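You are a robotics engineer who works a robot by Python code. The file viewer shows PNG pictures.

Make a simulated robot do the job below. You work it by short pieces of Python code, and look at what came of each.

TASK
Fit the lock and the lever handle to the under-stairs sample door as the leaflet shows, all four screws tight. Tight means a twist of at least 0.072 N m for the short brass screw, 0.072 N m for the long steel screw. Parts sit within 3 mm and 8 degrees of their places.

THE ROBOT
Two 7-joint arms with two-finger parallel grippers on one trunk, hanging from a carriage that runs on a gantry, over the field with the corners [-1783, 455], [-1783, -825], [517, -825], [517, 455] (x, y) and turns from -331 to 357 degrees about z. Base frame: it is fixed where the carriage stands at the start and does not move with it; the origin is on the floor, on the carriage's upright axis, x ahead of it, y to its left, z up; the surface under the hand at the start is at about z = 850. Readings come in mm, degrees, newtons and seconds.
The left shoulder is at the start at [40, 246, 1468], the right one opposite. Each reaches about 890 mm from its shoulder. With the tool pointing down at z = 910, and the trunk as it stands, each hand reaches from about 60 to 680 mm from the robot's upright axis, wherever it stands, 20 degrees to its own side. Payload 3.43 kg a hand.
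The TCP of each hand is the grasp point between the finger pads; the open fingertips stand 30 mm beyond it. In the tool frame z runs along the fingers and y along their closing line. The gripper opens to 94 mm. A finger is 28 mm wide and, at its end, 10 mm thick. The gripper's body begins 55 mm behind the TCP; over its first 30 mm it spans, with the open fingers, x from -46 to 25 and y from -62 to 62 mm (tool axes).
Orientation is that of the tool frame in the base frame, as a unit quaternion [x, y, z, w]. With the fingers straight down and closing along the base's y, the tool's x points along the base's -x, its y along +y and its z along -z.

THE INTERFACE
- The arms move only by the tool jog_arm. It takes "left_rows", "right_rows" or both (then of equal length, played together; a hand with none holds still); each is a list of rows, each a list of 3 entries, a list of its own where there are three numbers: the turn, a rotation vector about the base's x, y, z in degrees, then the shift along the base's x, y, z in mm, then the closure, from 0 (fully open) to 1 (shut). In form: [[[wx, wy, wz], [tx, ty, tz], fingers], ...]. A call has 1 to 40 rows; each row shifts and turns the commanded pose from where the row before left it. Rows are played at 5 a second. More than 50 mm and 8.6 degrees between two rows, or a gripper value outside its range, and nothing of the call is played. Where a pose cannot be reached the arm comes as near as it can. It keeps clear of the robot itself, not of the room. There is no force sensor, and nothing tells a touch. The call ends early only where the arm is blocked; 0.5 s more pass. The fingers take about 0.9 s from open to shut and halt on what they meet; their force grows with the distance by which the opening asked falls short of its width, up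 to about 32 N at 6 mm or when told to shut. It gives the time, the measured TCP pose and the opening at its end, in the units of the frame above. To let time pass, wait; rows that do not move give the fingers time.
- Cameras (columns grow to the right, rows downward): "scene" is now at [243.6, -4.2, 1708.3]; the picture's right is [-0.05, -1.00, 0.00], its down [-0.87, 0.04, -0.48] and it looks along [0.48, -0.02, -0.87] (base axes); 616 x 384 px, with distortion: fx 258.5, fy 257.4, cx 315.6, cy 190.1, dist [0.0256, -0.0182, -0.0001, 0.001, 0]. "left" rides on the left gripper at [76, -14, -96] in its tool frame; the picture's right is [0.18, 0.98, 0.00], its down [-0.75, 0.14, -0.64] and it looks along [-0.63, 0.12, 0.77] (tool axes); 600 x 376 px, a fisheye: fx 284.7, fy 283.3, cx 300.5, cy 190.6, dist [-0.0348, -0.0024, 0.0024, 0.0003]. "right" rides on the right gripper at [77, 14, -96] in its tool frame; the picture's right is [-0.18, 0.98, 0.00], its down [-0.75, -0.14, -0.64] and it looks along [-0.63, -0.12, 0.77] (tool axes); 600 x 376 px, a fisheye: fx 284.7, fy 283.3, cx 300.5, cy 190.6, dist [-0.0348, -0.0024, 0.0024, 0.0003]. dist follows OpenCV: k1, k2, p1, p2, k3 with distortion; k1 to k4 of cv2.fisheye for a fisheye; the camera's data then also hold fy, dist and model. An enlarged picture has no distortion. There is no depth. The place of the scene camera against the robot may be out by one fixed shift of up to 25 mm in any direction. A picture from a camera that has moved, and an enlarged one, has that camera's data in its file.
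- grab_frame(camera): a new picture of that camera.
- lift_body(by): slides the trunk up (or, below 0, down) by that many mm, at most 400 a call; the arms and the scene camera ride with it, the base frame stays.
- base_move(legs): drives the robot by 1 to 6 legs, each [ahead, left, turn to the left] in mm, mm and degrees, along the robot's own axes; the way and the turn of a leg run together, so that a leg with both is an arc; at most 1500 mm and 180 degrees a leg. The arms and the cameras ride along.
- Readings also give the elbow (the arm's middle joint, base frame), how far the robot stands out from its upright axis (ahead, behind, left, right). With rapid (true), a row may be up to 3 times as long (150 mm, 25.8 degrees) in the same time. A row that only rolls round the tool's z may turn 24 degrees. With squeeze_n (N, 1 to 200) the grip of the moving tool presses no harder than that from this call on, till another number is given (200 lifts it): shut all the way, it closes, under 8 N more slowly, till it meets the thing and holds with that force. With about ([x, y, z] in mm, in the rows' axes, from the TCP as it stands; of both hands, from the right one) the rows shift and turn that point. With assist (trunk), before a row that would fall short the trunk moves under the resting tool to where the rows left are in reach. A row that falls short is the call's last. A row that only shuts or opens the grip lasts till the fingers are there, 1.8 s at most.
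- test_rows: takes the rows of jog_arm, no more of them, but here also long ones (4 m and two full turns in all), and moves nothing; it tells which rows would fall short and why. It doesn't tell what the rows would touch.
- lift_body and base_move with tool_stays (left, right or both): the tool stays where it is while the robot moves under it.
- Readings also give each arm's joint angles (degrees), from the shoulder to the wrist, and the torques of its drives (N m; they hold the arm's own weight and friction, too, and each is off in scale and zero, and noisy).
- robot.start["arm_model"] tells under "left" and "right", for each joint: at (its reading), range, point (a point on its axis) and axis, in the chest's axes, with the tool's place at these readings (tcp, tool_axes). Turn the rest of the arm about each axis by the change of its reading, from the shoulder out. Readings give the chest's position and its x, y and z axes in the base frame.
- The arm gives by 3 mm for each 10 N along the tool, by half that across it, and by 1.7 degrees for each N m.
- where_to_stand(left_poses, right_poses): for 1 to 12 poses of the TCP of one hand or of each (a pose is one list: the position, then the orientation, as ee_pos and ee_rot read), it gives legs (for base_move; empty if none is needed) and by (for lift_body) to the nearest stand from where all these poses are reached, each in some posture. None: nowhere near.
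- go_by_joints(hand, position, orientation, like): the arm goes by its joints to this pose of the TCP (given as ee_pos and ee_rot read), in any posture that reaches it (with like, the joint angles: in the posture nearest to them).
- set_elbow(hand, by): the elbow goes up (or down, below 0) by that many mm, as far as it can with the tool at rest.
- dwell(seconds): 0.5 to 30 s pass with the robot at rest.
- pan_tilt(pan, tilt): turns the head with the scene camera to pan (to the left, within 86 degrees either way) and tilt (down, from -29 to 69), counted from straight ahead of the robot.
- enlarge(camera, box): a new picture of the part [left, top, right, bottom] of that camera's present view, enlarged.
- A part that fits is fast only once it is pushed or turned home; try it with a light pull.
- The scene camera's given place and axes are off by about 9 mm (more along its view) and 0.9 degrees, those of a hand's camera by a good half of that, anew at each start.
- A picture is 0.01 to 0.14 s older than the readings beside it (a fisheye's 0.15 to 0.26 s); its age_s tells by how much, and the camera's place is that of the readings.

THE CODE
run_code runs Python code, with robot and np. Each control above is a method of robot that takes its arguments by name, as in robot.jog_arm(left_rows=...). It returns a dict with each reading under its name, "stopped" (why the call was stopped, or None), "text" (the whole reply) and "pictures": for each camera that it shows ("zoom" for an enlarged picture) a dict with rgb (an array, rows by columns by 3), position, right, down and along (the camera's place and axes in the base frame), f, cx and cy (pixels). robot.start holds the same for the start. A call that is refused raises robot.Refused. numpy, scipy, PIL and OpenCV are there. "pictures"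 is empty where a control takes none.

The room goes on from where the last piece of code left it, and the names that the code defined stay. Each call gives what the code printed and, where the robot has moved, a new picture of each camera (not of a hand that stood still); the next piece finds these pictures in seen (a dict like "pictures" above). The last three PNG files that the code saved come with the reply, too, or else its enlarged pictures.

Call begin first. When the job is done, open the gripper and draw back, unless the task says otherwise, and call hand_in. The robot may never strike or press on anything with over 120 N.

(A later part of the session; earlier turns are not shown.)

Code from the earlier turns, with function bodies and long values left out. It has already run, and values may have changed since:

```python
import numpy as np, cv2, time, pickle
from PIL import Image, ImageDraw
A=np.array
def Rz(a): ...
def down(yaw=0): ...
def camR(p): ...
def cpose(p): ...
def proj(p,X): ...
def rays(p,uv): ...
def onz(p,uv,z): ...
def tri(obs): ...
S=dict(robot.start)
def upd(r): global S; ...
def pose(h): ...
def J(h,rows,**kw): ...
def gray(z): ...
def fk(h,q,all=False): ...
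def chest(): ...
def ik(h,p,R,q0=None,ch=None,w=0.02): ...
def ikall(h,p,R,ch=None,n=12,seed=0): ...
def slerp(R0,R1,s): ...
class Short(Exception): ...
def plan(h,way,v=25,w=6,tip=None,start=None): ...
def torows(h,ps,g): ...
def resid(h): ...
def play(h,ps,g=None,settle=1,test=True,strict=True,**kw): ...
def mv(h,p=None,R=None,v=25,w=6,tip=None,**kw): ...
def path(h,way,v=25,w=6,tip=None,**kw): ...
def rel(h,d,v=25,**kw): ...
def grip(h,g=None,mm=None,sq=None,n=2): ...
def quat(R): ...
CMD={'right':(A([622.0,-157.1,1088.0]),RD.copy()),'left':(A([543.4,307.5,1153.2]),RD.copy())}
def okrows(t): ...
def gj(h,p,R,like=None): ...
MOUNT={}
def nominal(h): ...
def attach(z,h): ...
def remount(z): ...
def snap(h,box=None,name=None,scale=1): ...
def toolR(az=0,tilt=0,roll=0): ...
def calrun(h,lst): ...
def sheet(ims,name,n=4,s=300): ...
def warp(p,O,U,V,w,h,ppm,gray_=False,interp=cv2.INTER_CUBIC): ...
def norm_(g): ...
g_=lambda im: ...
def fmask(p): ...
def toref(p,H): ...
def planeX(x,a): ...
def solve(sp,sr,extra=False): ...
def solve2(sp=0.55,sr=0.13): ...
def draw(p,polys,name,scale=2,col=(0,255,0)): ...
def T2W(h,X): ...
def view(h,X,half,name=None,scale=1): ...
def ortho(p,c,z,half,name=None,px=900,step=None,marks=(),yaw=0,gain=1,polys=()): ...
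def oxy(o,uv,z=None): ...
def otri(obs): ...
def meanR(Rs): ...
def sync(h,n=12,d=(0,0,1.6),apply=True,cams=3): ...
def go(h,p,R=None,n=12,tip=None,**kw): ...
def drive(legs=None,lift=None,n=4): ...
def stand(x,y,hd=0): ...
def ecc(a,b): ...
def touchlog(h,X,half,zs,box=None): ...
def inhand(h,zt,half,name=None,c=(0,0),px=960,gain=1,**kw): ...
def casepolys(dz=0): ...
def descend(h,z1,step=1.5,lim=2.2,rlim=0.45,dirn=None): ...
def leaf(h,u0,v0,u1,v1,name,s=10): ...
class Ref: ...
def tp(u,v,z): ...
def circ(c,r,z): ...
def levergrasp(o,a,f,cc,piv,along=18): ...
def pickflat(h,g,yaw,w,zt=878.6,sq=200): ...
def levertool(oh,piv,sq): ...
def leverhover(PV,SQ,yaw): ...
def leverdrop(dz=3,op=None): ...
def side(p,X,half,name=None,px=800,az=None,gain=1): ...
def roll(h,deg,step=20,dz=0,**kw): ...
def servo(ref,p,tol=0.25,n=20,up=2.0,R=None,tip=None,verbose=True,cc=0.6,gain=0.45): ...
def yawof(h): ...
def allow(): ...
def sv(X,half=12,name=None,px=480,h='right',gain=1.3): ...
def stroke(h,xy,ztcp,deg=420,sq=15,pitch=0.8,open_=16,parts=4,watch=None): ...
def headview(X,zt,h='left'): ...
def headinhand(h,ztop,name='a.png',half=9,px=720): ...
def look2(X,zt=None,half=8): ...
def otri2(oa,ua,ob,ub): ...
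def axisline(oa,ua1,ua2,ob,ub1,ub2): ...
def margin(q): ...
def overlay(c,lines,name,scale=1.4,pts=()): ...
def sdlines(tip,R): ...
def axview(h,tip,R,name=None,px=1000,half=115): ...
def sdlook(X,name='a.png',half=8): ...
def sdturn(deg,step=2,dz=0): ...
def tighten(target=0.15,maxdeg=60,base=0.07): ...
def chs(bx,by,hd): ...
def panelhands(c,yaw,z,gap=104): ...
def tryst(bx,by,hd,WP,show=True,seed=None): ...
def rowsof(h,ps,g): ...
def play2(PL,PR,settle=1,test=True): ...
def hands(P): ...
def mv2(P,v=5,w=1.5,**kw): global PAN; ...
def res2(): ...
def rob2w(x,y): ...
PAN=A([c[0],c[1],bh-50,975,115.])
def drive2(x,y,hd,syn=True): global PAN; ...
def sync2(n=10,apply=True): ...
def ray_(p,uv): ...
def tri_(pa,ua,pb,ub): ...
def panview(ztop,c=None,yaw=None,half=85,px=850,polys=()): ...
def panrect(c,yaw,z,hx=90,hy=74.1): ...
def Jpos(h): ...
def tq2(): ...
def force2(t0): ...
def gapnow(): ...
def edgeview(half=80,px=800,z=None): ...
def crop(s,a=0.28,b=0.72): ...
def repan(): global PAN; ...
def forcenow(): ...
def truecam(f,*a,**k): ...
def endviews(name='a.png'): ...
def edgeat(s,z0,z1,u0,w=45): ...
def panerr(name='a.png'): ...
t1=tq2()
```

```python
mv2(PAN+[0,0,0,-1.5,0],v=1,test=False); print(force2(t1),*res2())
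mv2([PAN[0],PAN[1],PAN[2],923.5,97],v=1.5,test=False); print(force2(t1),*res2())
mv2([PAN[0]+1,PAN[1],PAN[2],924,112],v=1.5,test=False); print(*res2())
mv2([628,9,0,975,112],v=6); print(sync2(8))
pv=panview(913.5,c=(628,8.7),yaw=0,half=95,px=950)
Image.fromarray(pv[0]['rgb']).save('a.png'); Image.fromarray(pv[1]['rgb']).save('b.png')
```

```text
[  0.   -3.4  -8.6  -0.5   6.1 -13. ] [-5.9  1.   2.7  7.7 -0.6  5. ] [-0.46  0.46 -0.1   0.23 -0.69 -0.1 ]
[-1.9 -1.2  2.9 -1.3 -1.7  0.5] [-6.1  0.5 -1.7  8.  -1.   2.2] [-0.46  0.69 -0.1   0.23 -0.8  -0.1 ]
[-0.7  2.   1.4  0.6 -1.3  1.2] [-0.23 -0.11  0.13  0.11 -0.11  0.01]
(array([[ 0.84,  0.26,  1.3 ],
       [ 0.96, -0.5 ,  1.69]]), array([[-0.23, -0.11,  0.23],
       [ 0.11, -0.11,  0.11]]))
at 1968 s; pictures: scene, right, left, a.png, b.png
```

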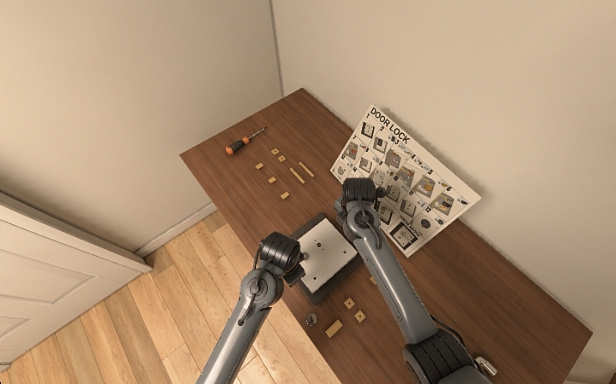

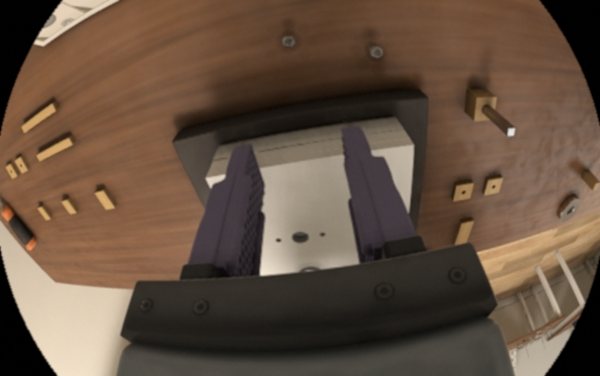

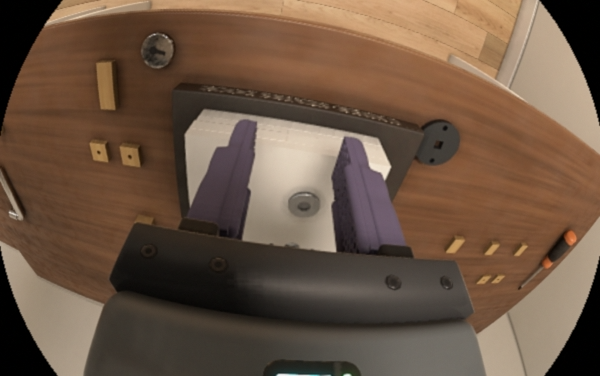

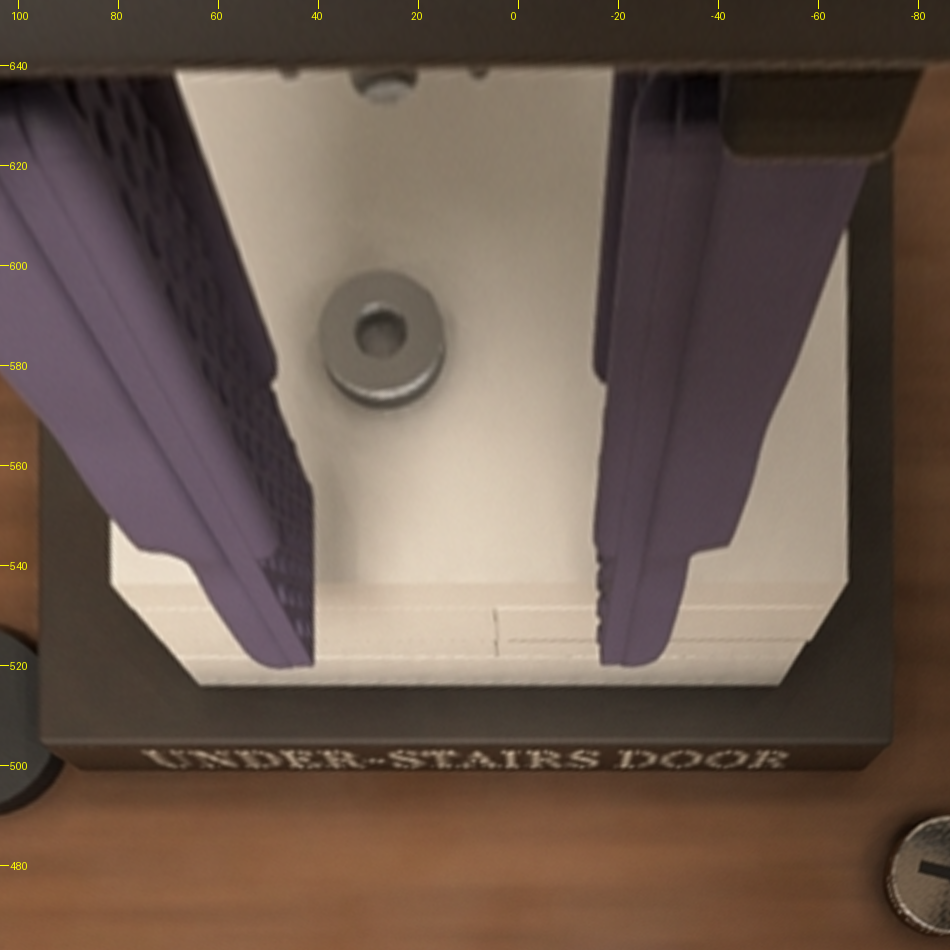

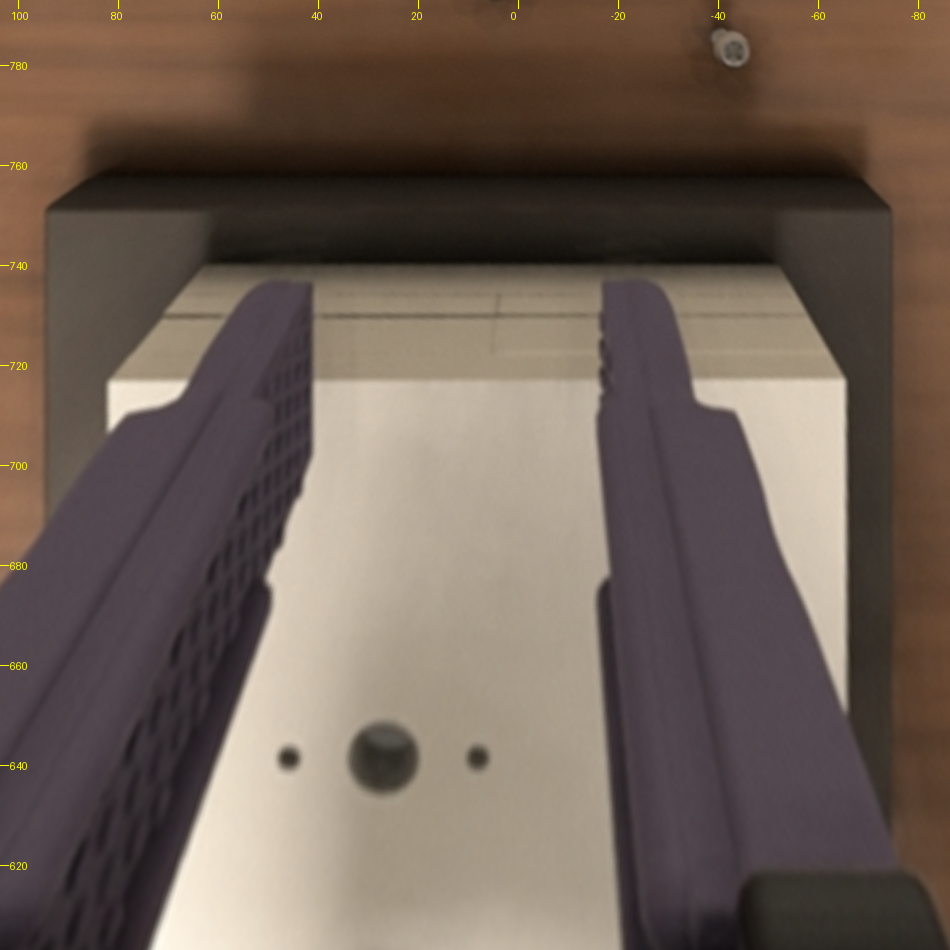

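```python
def park(h,x=420,y=220,z=1030,tilt=35):
    bh=S['robot x, y, heading'][2]; c=rob2w(x,y if h=='left' else -y); mv(h,[c[0],c[1],z],toolR(bh,tilt,0),v=20,w=7)
mv('right',[770,-120,985],down(110),v=15,w=7); mv('right',[780,-150,1000],toolR(50,10,0),v=15,w=7); park('right')
mv('left',[500,40,1000],toolR(30,15,0),v=15,w=6); park('left')
bx,by,bh=S['robot x, y, heading']; d=Rz(-bh)@[220-bx,-250-by,0]
drive([[float(d[0]),float(d[1]),0.0],[0,0,-bh]])
grip('left',mm=30,n=2); grip('right',0,n=2)
mv('right',[650,-290,948],toolR(60,45,0),v=15); print(sync('right',8))
mv('left',[700,-155,985],down(0),v=20); print(go('left',[717,-155,965],down(0),v=10))
cL=view('left',[717,-155,900],35); oS=ortho(cL,(717,-155),912,20,'a.png',px=800,gain=1.3)
sS=sv(A([717,-155,885]),40,'b.png',px=800)
```

```text
drive None [221.9, -254.1, 1.0] [221.5, -253.6, 1465.5] []
(array([-0.47,  0.61,  0.2 ]), array([0.07, 0.04, 0.04]))
(array([ 0.56, -0.28, -0.3 ]), array([0.12, 0.15, 0.03]))
at 2008 s; pictures: scene, right, left, a.png, b.png
```

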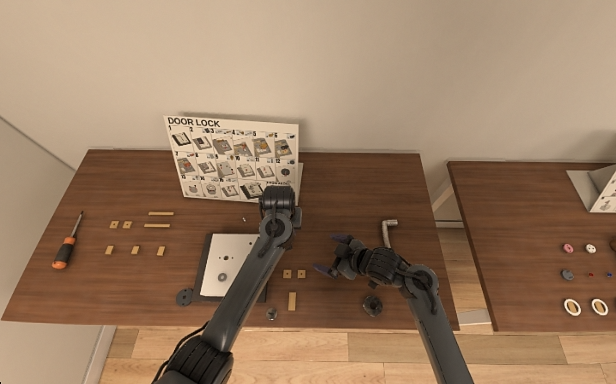

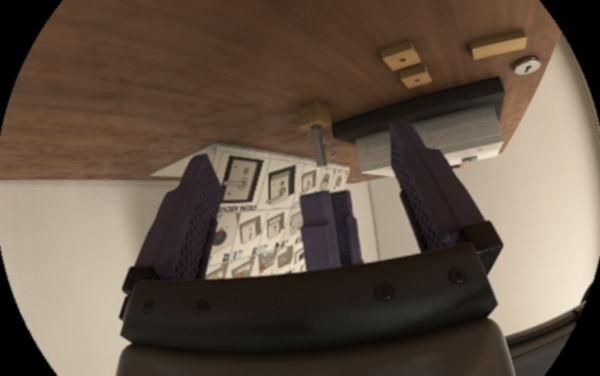

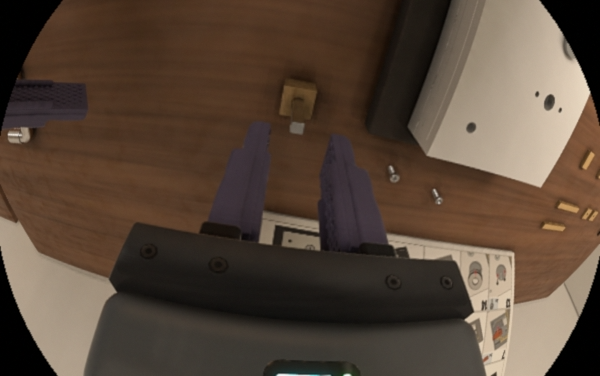

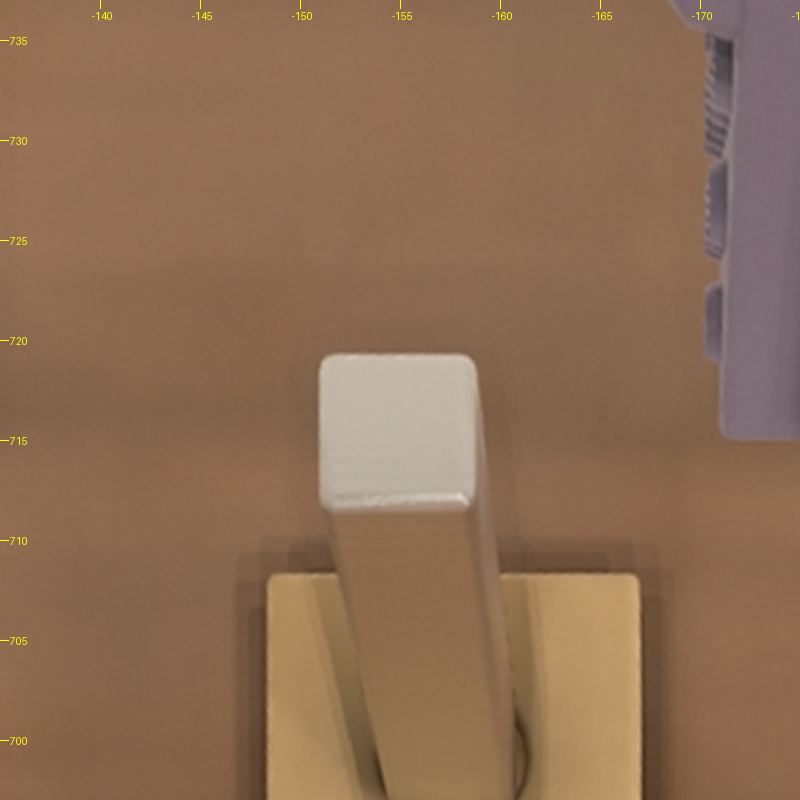

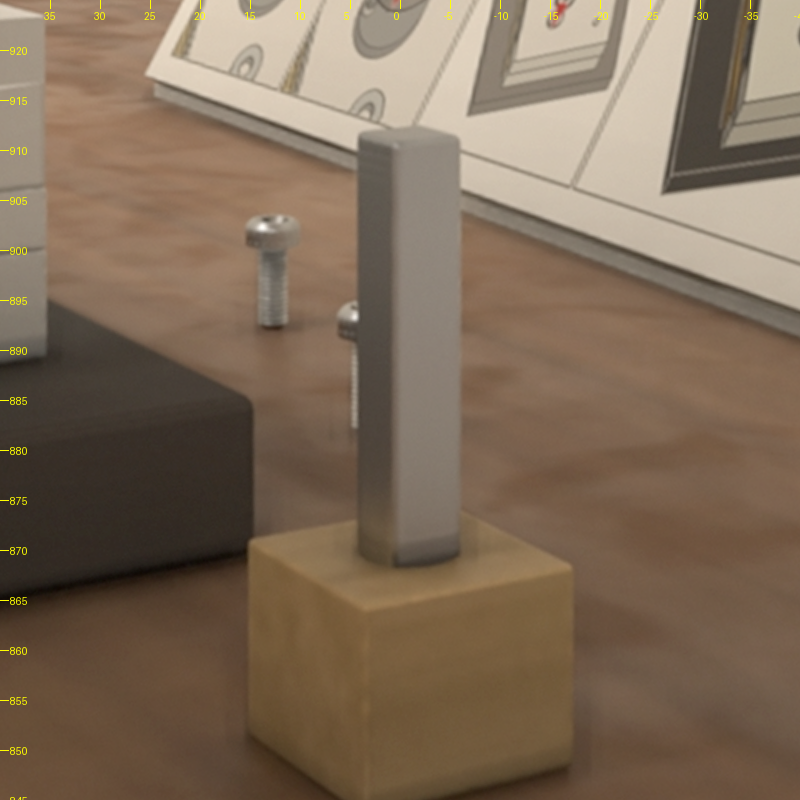

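```python
X,e=otri2(oS,(398,432),sS,(409,136)); print(X,e)
grip('left',mm=20,n=2)
mv('left',[X[0],X[1],945],v=6); mv('left',[X[0],X[1],923],v=3); print(resid('left'))
a=inhand('left',923-X[2],12,None,px=600,gain=1.3,marks=[(0,0,-(923-X[2]))]); b=sv(A([X[0],X[1],900]),25,None,px=600)
sheet([a,b],'a.png',2,600); XS=X
```

```text
[ 716.87 -155.2   911.06] 1.958898624806027
(array([ 0.73, -0.1 ,  0.2 ]), array([ 0.11,  0.11, -0.  ]))
at 2012 s; pictures: scene, left, a.png
```

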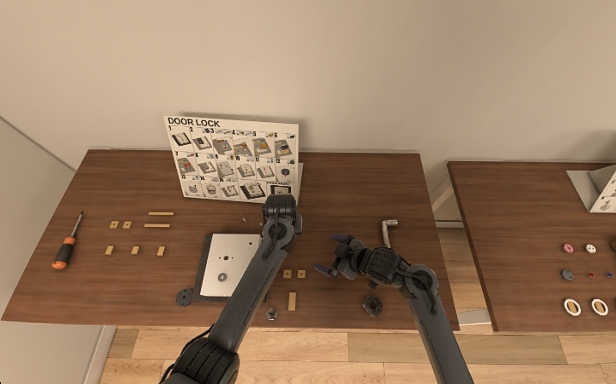

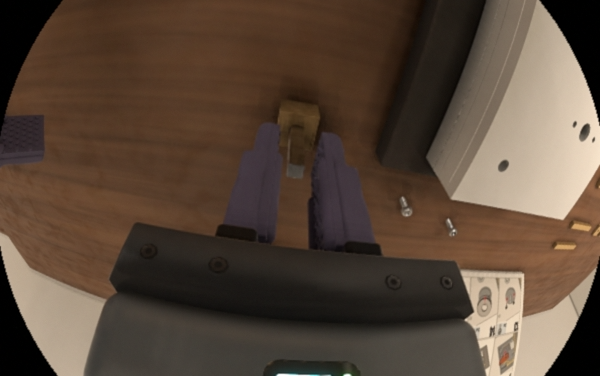

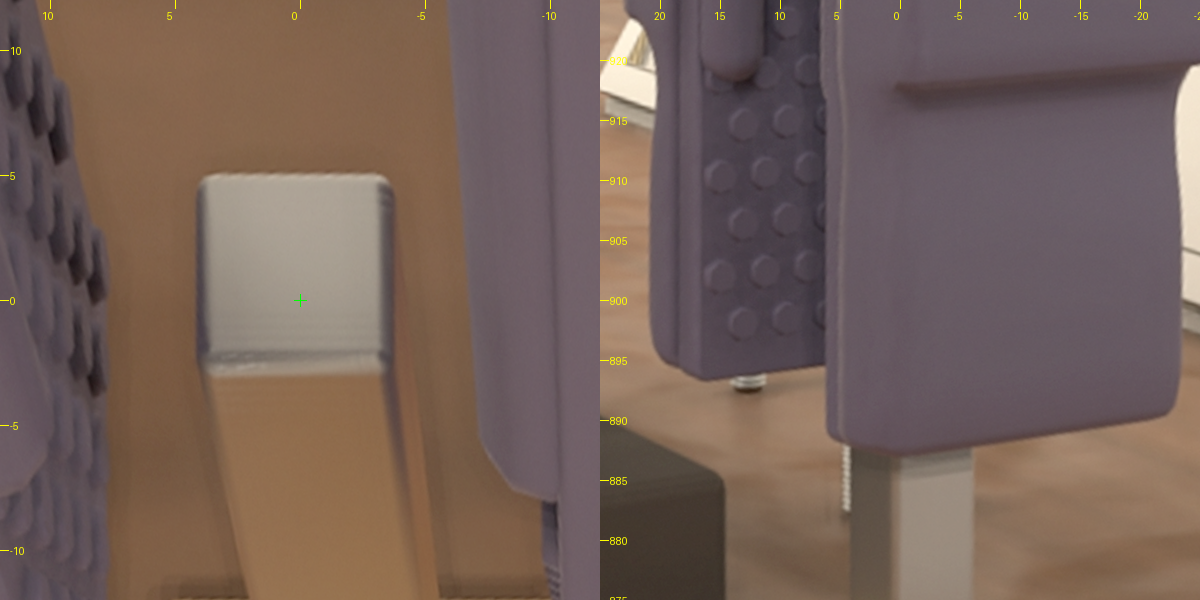

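```python
print(grip('left',1,sq=8,n=4)); print(grip('left',1,sq=200,n=2),resid('left'))
rel('left',[0,0,6],v=1.5,test=False); ims=[sv(A([XS[0],XS[1],875]),30,None,px=600)]; print(resid('left'))
rel('left',[0,0,26],v=2,test=False); ims.append(sv(A([XS[0],XS[1],890]),45,None,px=600)); print(resid('left'),S['left_opening'])
sheet(ims,'a.png',2,600)
```

```text
7.2
7.2 (array([ 0.73, -0.1 ,  0.2 ]), array([ 0.11,  0.11, -0.  ]))
(array([ 0.03, -0.6 ,  0.1 ]), array([ 0.11,  0.11, -0.  ]))
(array([ 0.63, -0.9 ,  0.1 ]), array([ 0.11,  0.11, -0.  ])) 7.1
at 2019 s; pictures: scene, left, a.png
```

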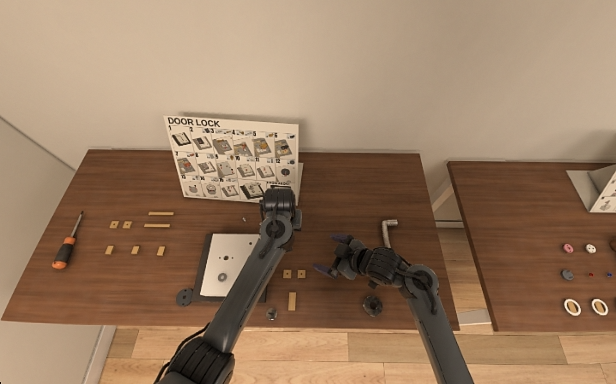

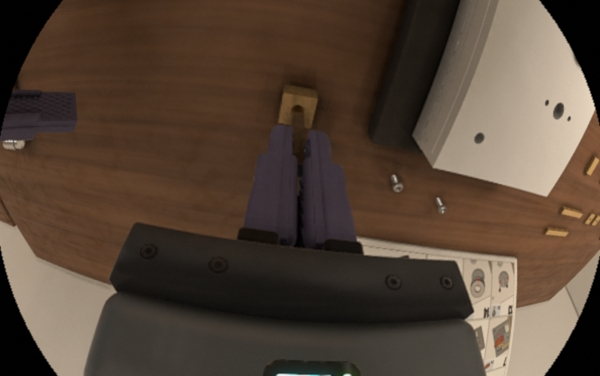

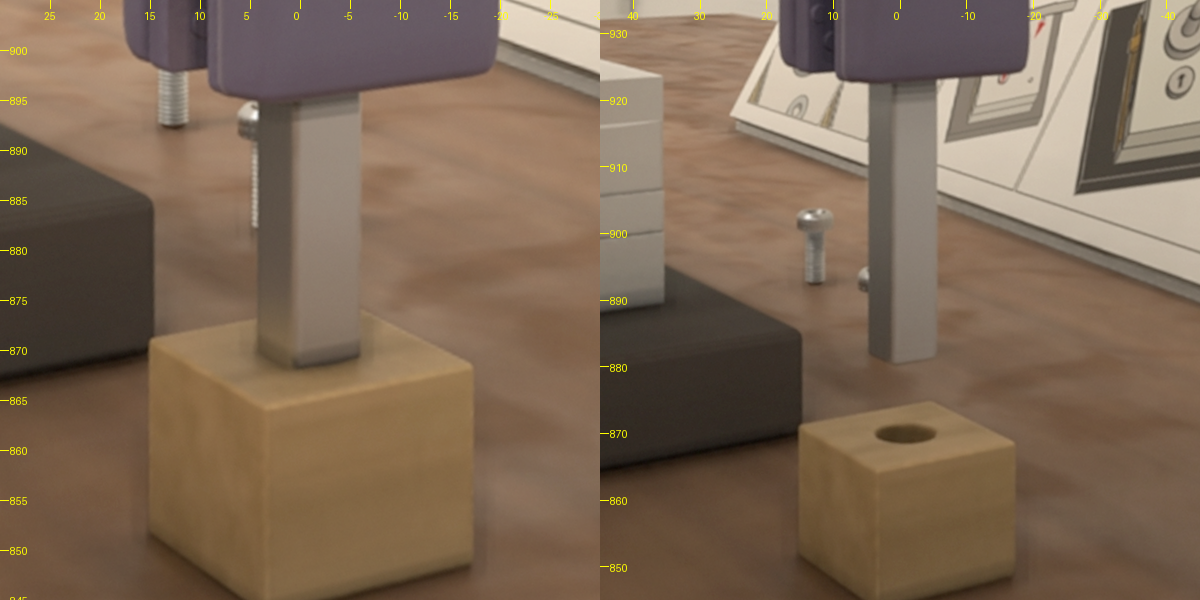

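```python
SPT=tp(0.9,0.1,73.0)
mv('left',[700,-120,1000],down(0),v=12)
mv('right',[600,-420,990],toolR(40,30,0),v=20)
mv('left',[680,20,1005],toolR(0,15,0),v=12)
stand(160,-60)
print(CMD['left'][0],CMD['right'][0])
mv('left',[620,260,1005],toolR(0,15,0),v=12)
Rl=toolR(30,-10,0); C=A([641.3,27,1075]); p=C-Rl@MOUNT['right'][0]; print(p,ik('right',p,Rl))
mv('right',[640,-100,990],toolR(30,0,0),v=20); print(go('right',p,Rl,v=15))
cT=view('right',[641.3,27,905],22); oT=ortho(cT,(641.3,27),913.3,24,'a.png',px=960,gain=1.8); print(cT['C'])
```

```text
drive None [163.3, -55.5, 0.9] [160.9, -58.5, 1467.5] []
[ 620.08  215.78 1004.85] [ 540.12 -223.57  990.48]
[702.14  46.93 969.28] (array([ 46.81, -22.  , -23.01,  25.85, -28.65, -82.97,  30.31]), np.float64(22.306376390358718))
Traceback (most recent call last):
  File "code186", line 9, in <module>
    mv('right',[640,-100,990],toolR(30,0,0),v=20); print(go('right',p,Rl,v=15))
                                                         ~~^^^^^^^^^^^^^^^^^^^
  File "code31", line 21, in go
    mv(h,p,R,tip=tip,**kw); s=sync(h,n)
    ~~^^^^^^^^^^^^^^^^^^^^
Short: test: right hand would fall short: row 8, 9, 10, 11 (row 8: joint 2, 3 at its end (1 is at the shoulder); short by 8.0 mm and 1.0 degrees; the last pose is in reach with the trunk moved by -450.0 mm; with assist the robot looks for a place from which the rows are in reach)
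at 2038 s; pictures: scene, right, left
```

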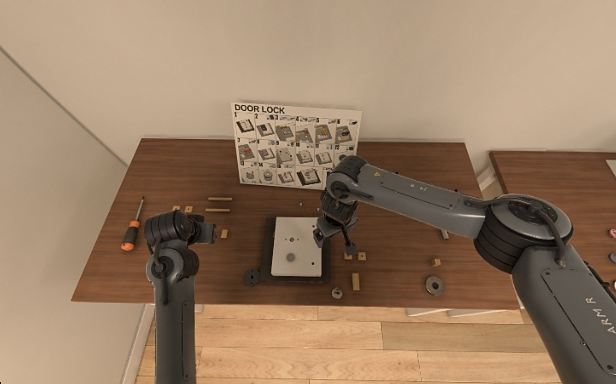

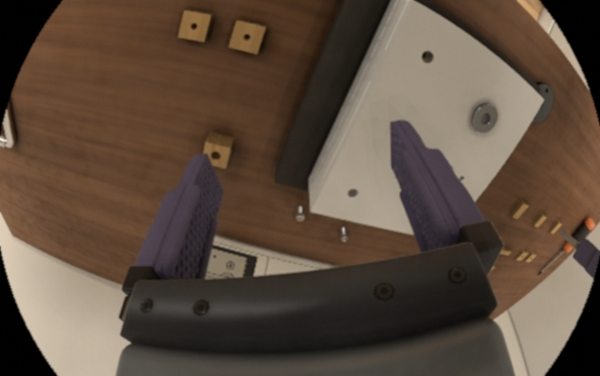

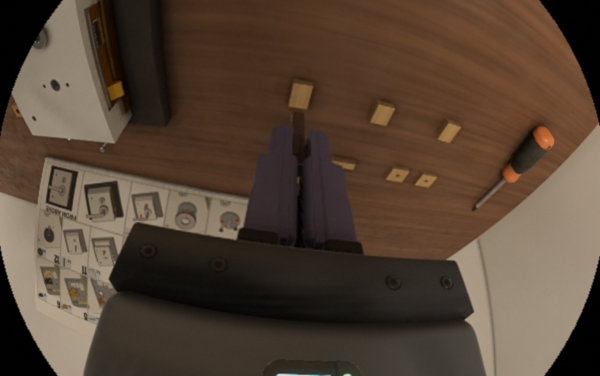

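```python
print(S['right_joint angles'])
Rl=toolR(30,10,-170); p=C-Rl@MOUNT['right'][0]; print(p)
mv('right',[590,-60,990],toolR(30,10,0),v=20); roll('right',-170,step=20)
print(go('right',p,Rl,v=15),S['right_joint angles'])
cT=view('right',[641.3,27,905],22); oT=ortho(cT,(641.3,27),913.3,24,'a.png',px=960,gain=1.8); print(cT['C'])
```

```text
[68.1, 13.1, -95.0, 73.3, -73.9, -17.6, 119.6]
[576.59  20.66 969.89]
(array([ 1.24, -1.98, -1.07]), array([-0.08,  0.13, -0.34])) [81.7, -6.6, -124.9, 81.1, -50.3, -11.7, -20.8]
[ 641.3   27.  1075. ]
at 2052 s; pictures: scene, right, a.png
```

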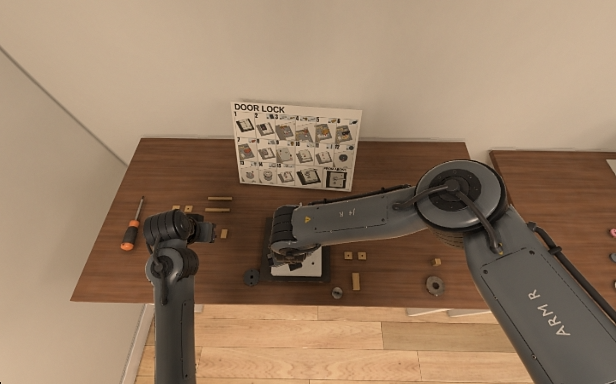

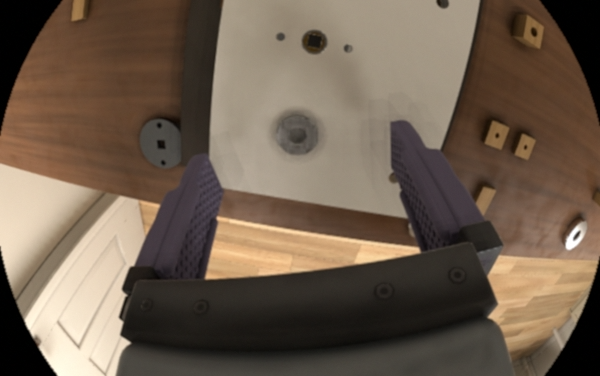

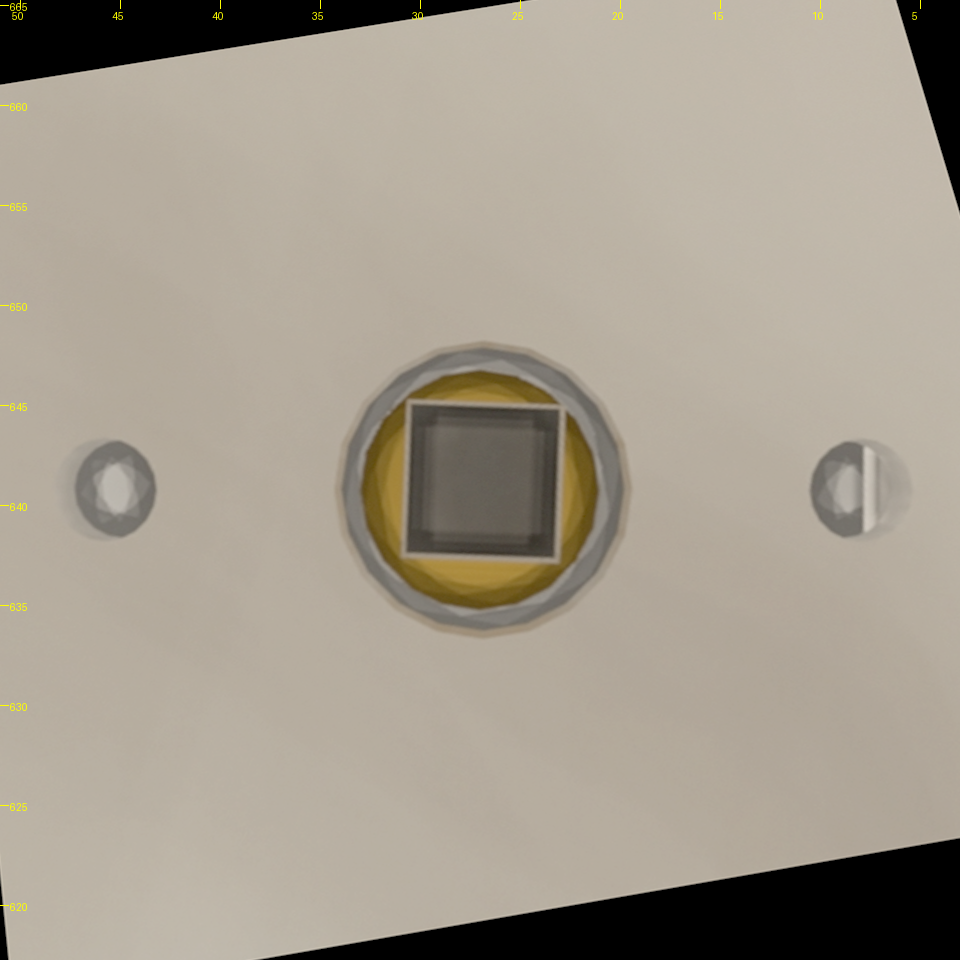

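```python
rel('right',[0,-30,25],v=12); mv('right',[590,-110,1000],toolR(30,10,-170),v=15); roll('right',170,step=20)
mv('right',[610,-125,975],toolR(80,45,0),v=15,w=6); r=upd(robot.set_elbow(hand='right',by=-250)); print(S['right_joint angles'])
print(go('right',[620,-105,962],toolR(80,45,0),v=10),S['right_joint angles'])
XH=A([640.9,26.85,912.5])
mv('left',[641,100,1000],down(-2.2),v=15); print(go('left',[641.3,26.85,918],down(-2.2),tip=SPT,v=8),S['left_joint angles'])
def sp2(name='a.png',half=11):
    c=view('left',XH,20); a=ortho(c,XH[:2],XH[2],half,None,640,gain=1.3,marks=[XH[:2]],polys=[circ(XH[:2],7.35,XH[2])])
    b=sv(XH+[0,0,4],half,None,px=640); sheet([a,b],name,2,640); return a,b
a,b=sp2()
```

```text
[9.9, 9.3, -5.7, 83.1, -78.6, -35.9, 5.3]
(array([-1.05,  0.13, -0.73]), array([-0.23, -0.27,  0.26])) [12.3, 9.6, -10.7, 78.9, -73.0, -33.8, 3.9]
(array([-0.93,  1.02,  0.19]), array([-0.12, -0.34, -0.09])) [13.3, -4.4, -22.1, 86.7, 6.2, -100.8, 13.2]
at 2085 s; pictures: scene, right, left, a.png
```

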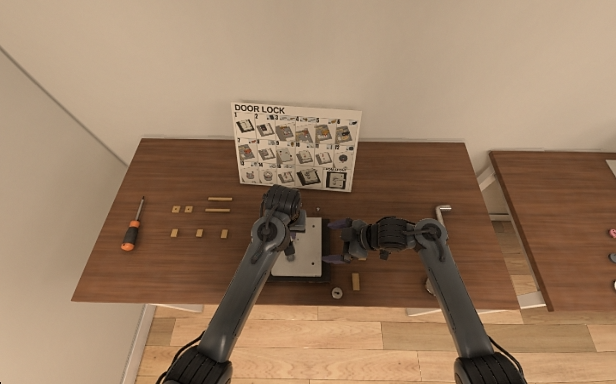

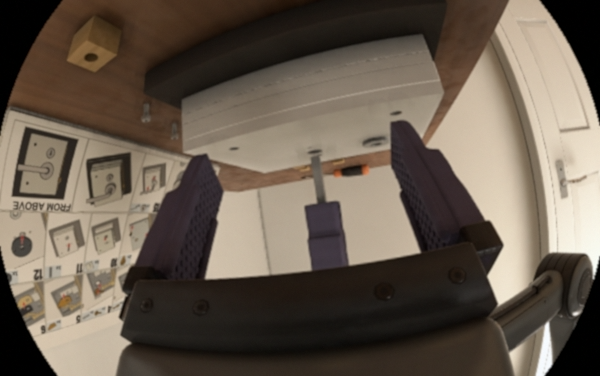

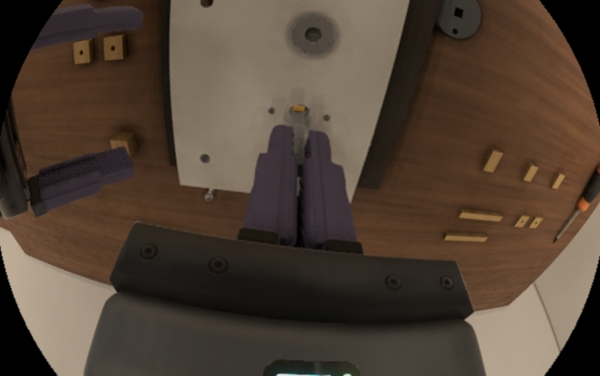

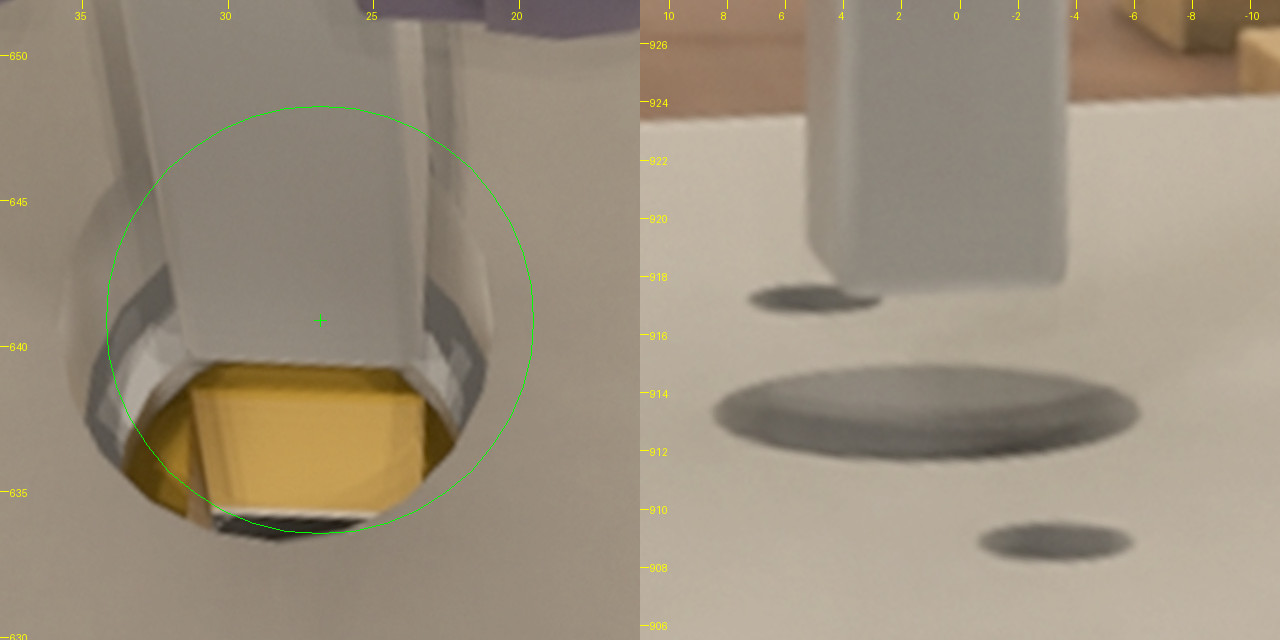

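```python
mv('left',[641.55,28.0,915],tip=SPT,v=1.5,test=False); mv('left',[641.55,28.0,905],tip=SPT,v=2,test=False); print(resid('left'))
mv('left',[641.55,28.0,900],tip=SPT,v=1.5,test=False); print(resid('left'))
a,b=sp2()
```

```text
(array([-0.15,  0.17, -0.8 ]), array([ 0.  ,  0.23, -0.21]))
(array([0.85, 0.17, 0.2 ]), array([ 0.  ,  0.23, -0.21]))
at 2088 s; pictures: scene, left, a.png
```

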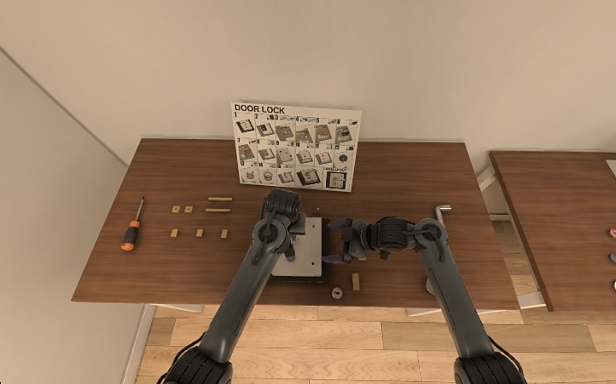

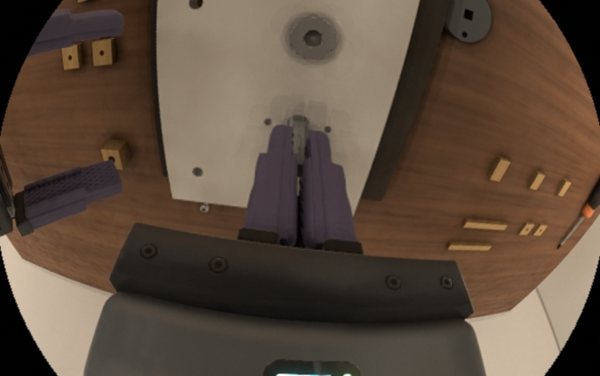

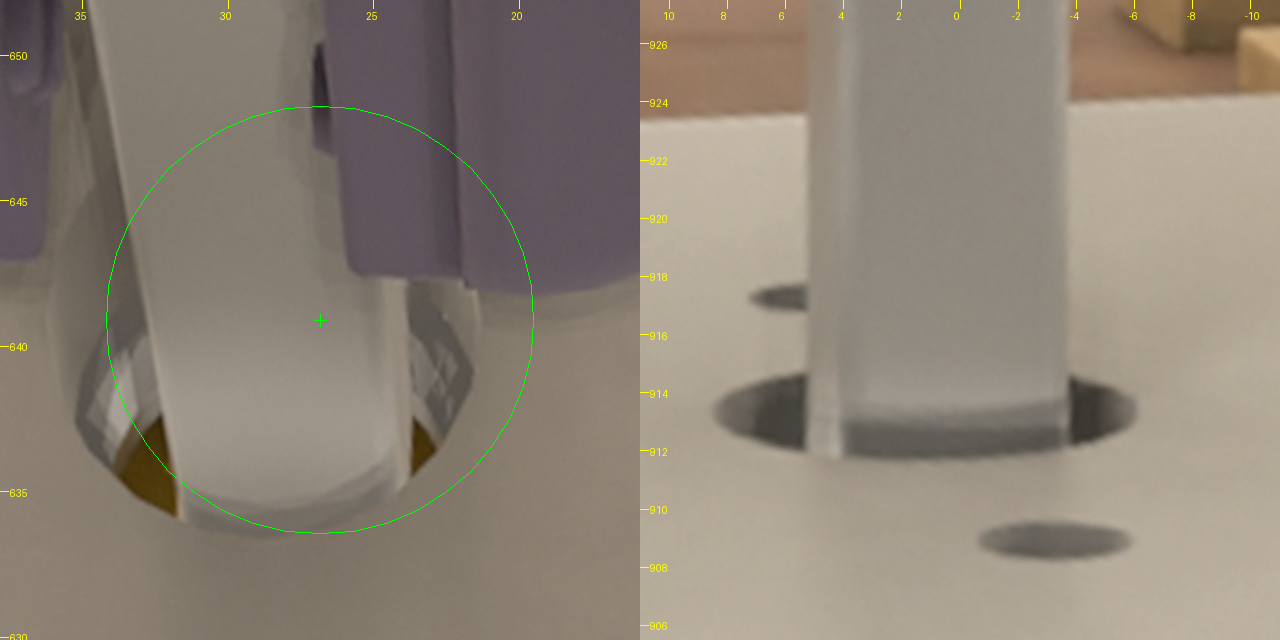

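```python
mv('left',[641.55,28.6,898.5],tip=SPT,v=1.5,test=False); tl0=tq2()
for z in [897.3,896,894.8,893.5]:
    mv('left',[641.55,28.6,z],tip=SPT,v=1.5,test=False); F=np.linalg.lstsq(Jpos('left'),A(S['left_joint torques'])-tl0['left'],rcond=None)[0]; print(z,resid('left'),F.round(1))
    if resid('left')[0][2]>2.2: break
a,b=sp2(); b=sv(XH+[0,0,15],22,'b.png',px=660)
```

```text
897.3 (array([ 0.65, -0.53, -0.1 ]), array([ 0.  ,  0.23, -0.21])) [-2.3  1.3  1.9]
896 (array([-1.15, -0.03, -1.7 ]), array([ 0.  ,  0.23, -0.21])) [-1.2  0.9  1.1]
894.8 (array([ 0.25,  0.67, -0.5 ]), array([ 0.  ,  0.23, -0.21])) [-3.5  1.7  3.5]
893.5 (array([-0.45,  0.07,  0.1 ]), array([ 0.  ,  0.23, -0.21])) [-2.7 -0.1  1.6]
at 2091 s; pictures: scene, left, a.png, b.png
```

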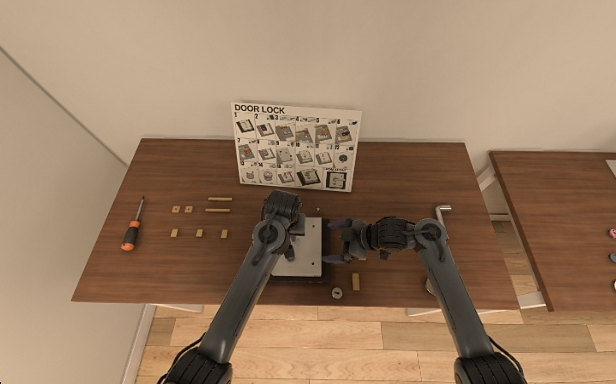

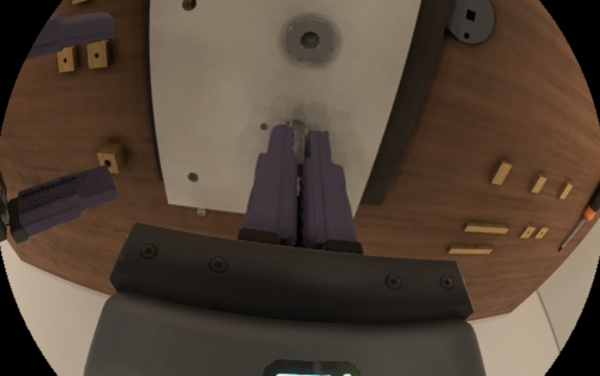

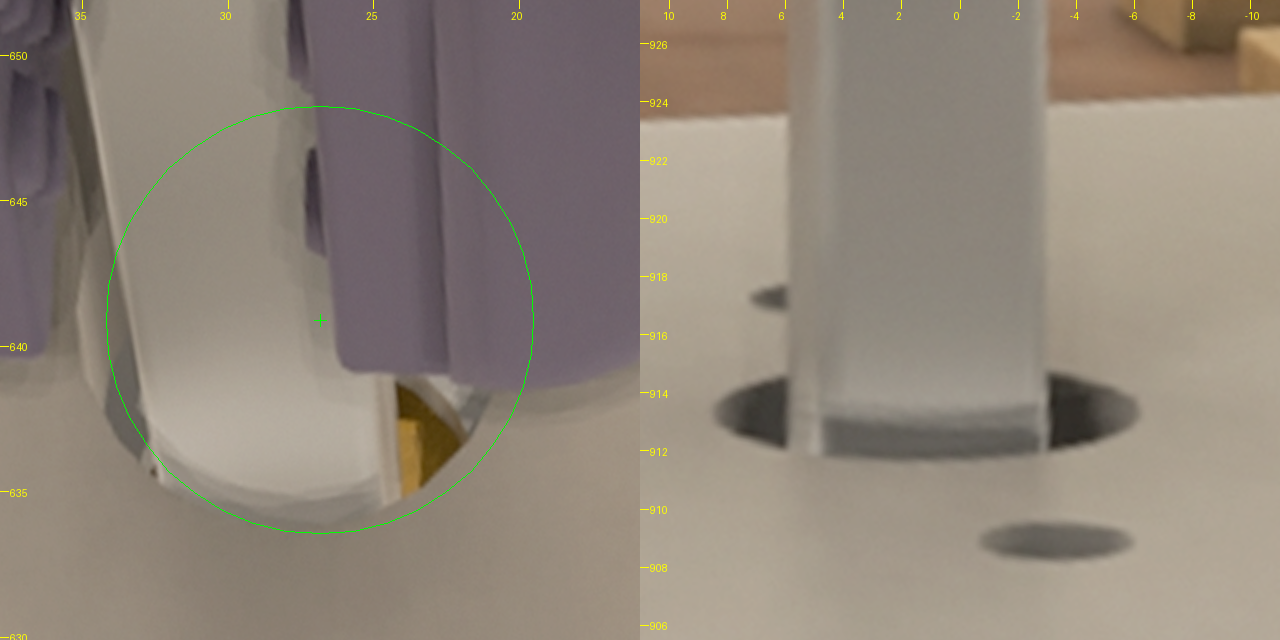

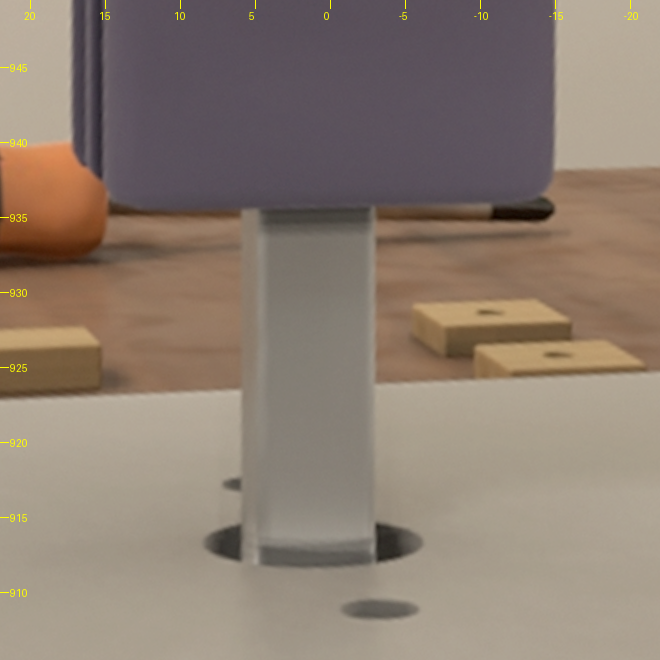

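```python
def Fl(t,h='left'): return np.linalg.lstsq(Jpos(h),A(S[h+'_joint torques'])-t[h],rcond=None)[0].round(1)
ims=[inhand('left',12,10,None,px=400,gain=1.5)]
for z in [892.3,891,889.7,888.4,887,885.7,884.4,883,881.7,880.4]:
    mv('left',[641.8,28.0,z],tip=SPT,v=1.5,test=False); print(z,resid('left'),Fl(tl0))
    if resid('left')[0][2]>2.2 or Fl(tl0)[2]<-6: break
a,b=sp2(); ims.append(inhand('left',12,10,None,px=400,gain=1.5)); ims.append(sv(XH+[0,0,15],22,None,px=400)); sheet(ims,'b.png',3,400)
```

```text
892.3 (array([-1.3 , -0.03, -0.7 ]), array([ 0.  ,  0.23, -0.21])) [-0.7  0.4  2.2]
891 (array([-0.9 , -0.23,  0.5 ]), array([ 0.  ,  0.23, -0.21])) [-0.5 -0.3  1.1]
889.7 (array([-0.2 , -0.13, -0.5 ]), array([ 0.  ,  0.23, -0.21])) [0.6 0.6 0.6]
888.4 (array([-0.2 ,  0.37, -0.1 ]), array([ 0.  ,  0.23, -0.21])) [-0.5  0.3  0.4]
887 (array([ 0.4 , -0.03,  0.3 ]), array([ 0.  ,  0.23, -0.21])) [ 0.  -0.6  0.6]
885.7 (array([ 1.7 , -1.63,  0.6 ]), array([ 0.  ,  0.23, -0.21])) [-3.2  0.6  3.1]
884.4 (array([0.3 , 0.07, 0.2 ]), array([ 0.  ,  0.23, -0.21])) [-0.5 -0.   1. ]
883 (array([0.4 , 0.07, 1.5 ]), array([ 0.  ,  0.23, -0.21])) [ 0.7 -0.4 -2.6]
881.7 (array([0.5 , 0.07, 2.8 ]), array([ 0.01,  0.34, -0.21])) [ 1.1  1.  -4.2]
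at 2096 s; pictures: scene, left, a.png, b.png
```

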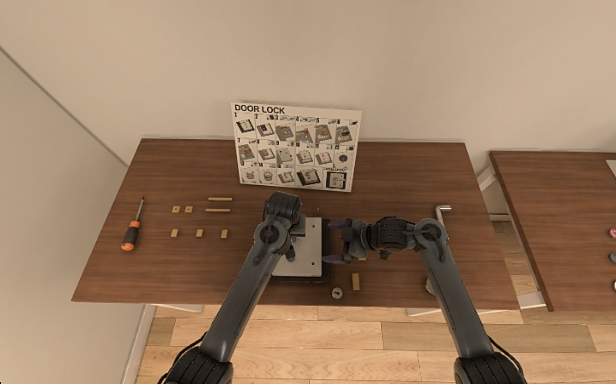

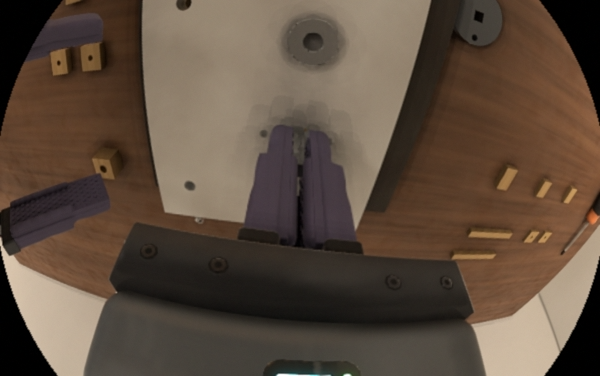

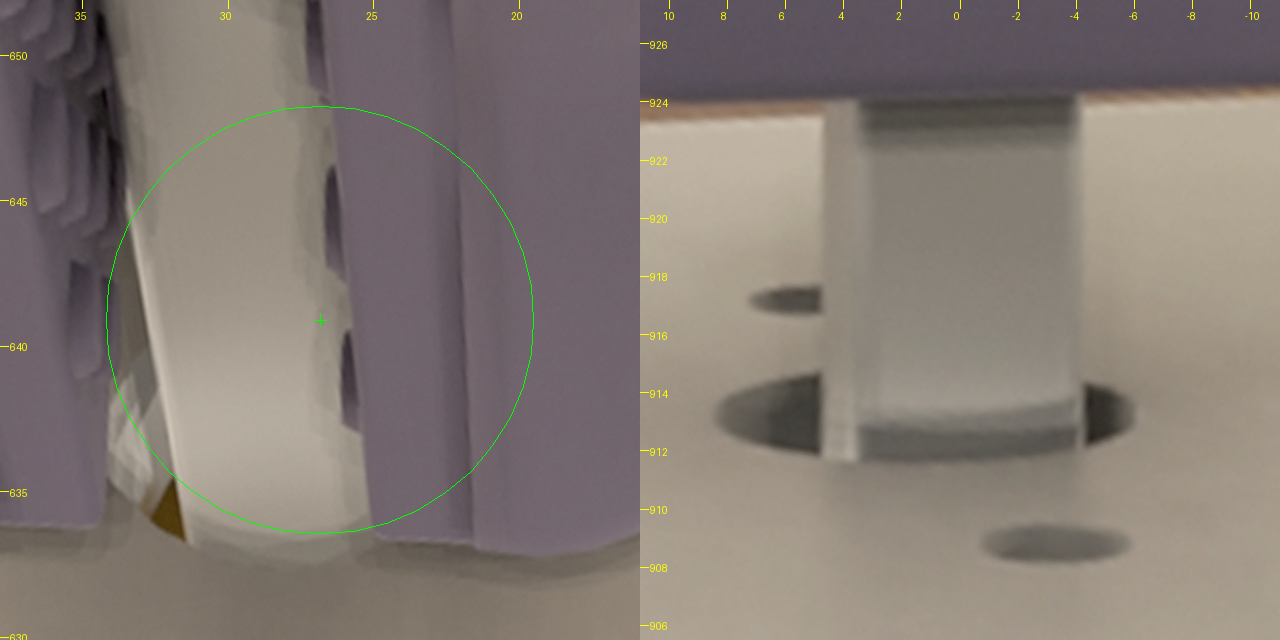

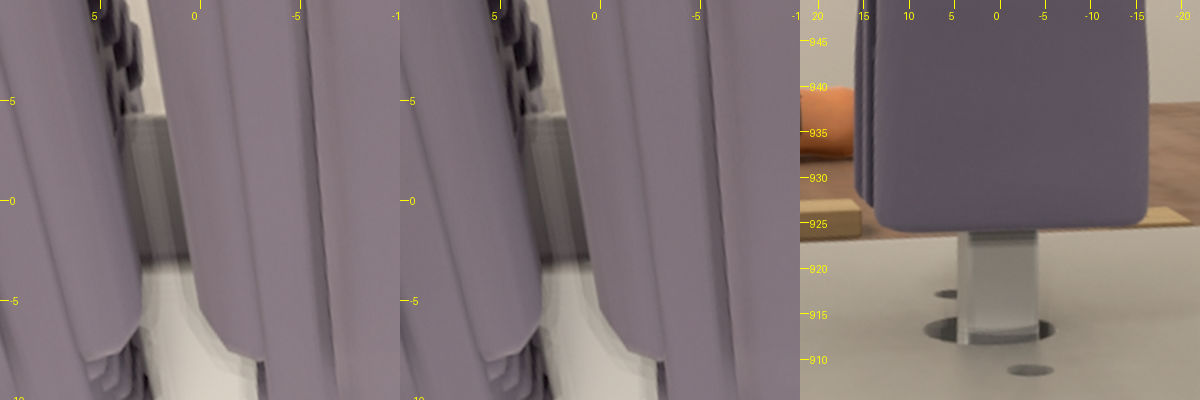

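```python
mv('left',[640.9,28.0,883.5],tip=SPT,v=1.0,test=False); mv('left',[640.9,28.0,880.0],tip=SPT,v=1.0,test=False); print(resid('left'),Fl(tl0))
mv('left',[640.9,28.0,883.8],tip=SPT,v=1.5,test=False); print(resid('left'),Fl(tl0))
grip('left',mm=14,sq=200,n=3); grip('left',mm=24,n=2)
rel('left',[0,0,30],v=5)
a,b=sp2(); s=sv(XH+[0,0,16],22,'b.png',px=660)
```

```text
OFF left (array([ 1.1 , -0.13,  4.8 ]), array([0.12, 0.34, 0.14]))
(array([ 1.1 , -0.13,  4.8 ]), array([0.12, 0.34, 0.14])) [-2.1  1.9 -5.9]
(array([ 0.2 , -0.23,  1.1 ]), array([0.12, 0.23, 0.14])) [-3.4  2.1  3.1]
at 2102 s; pictures: scene, left, a.png, b.png
```

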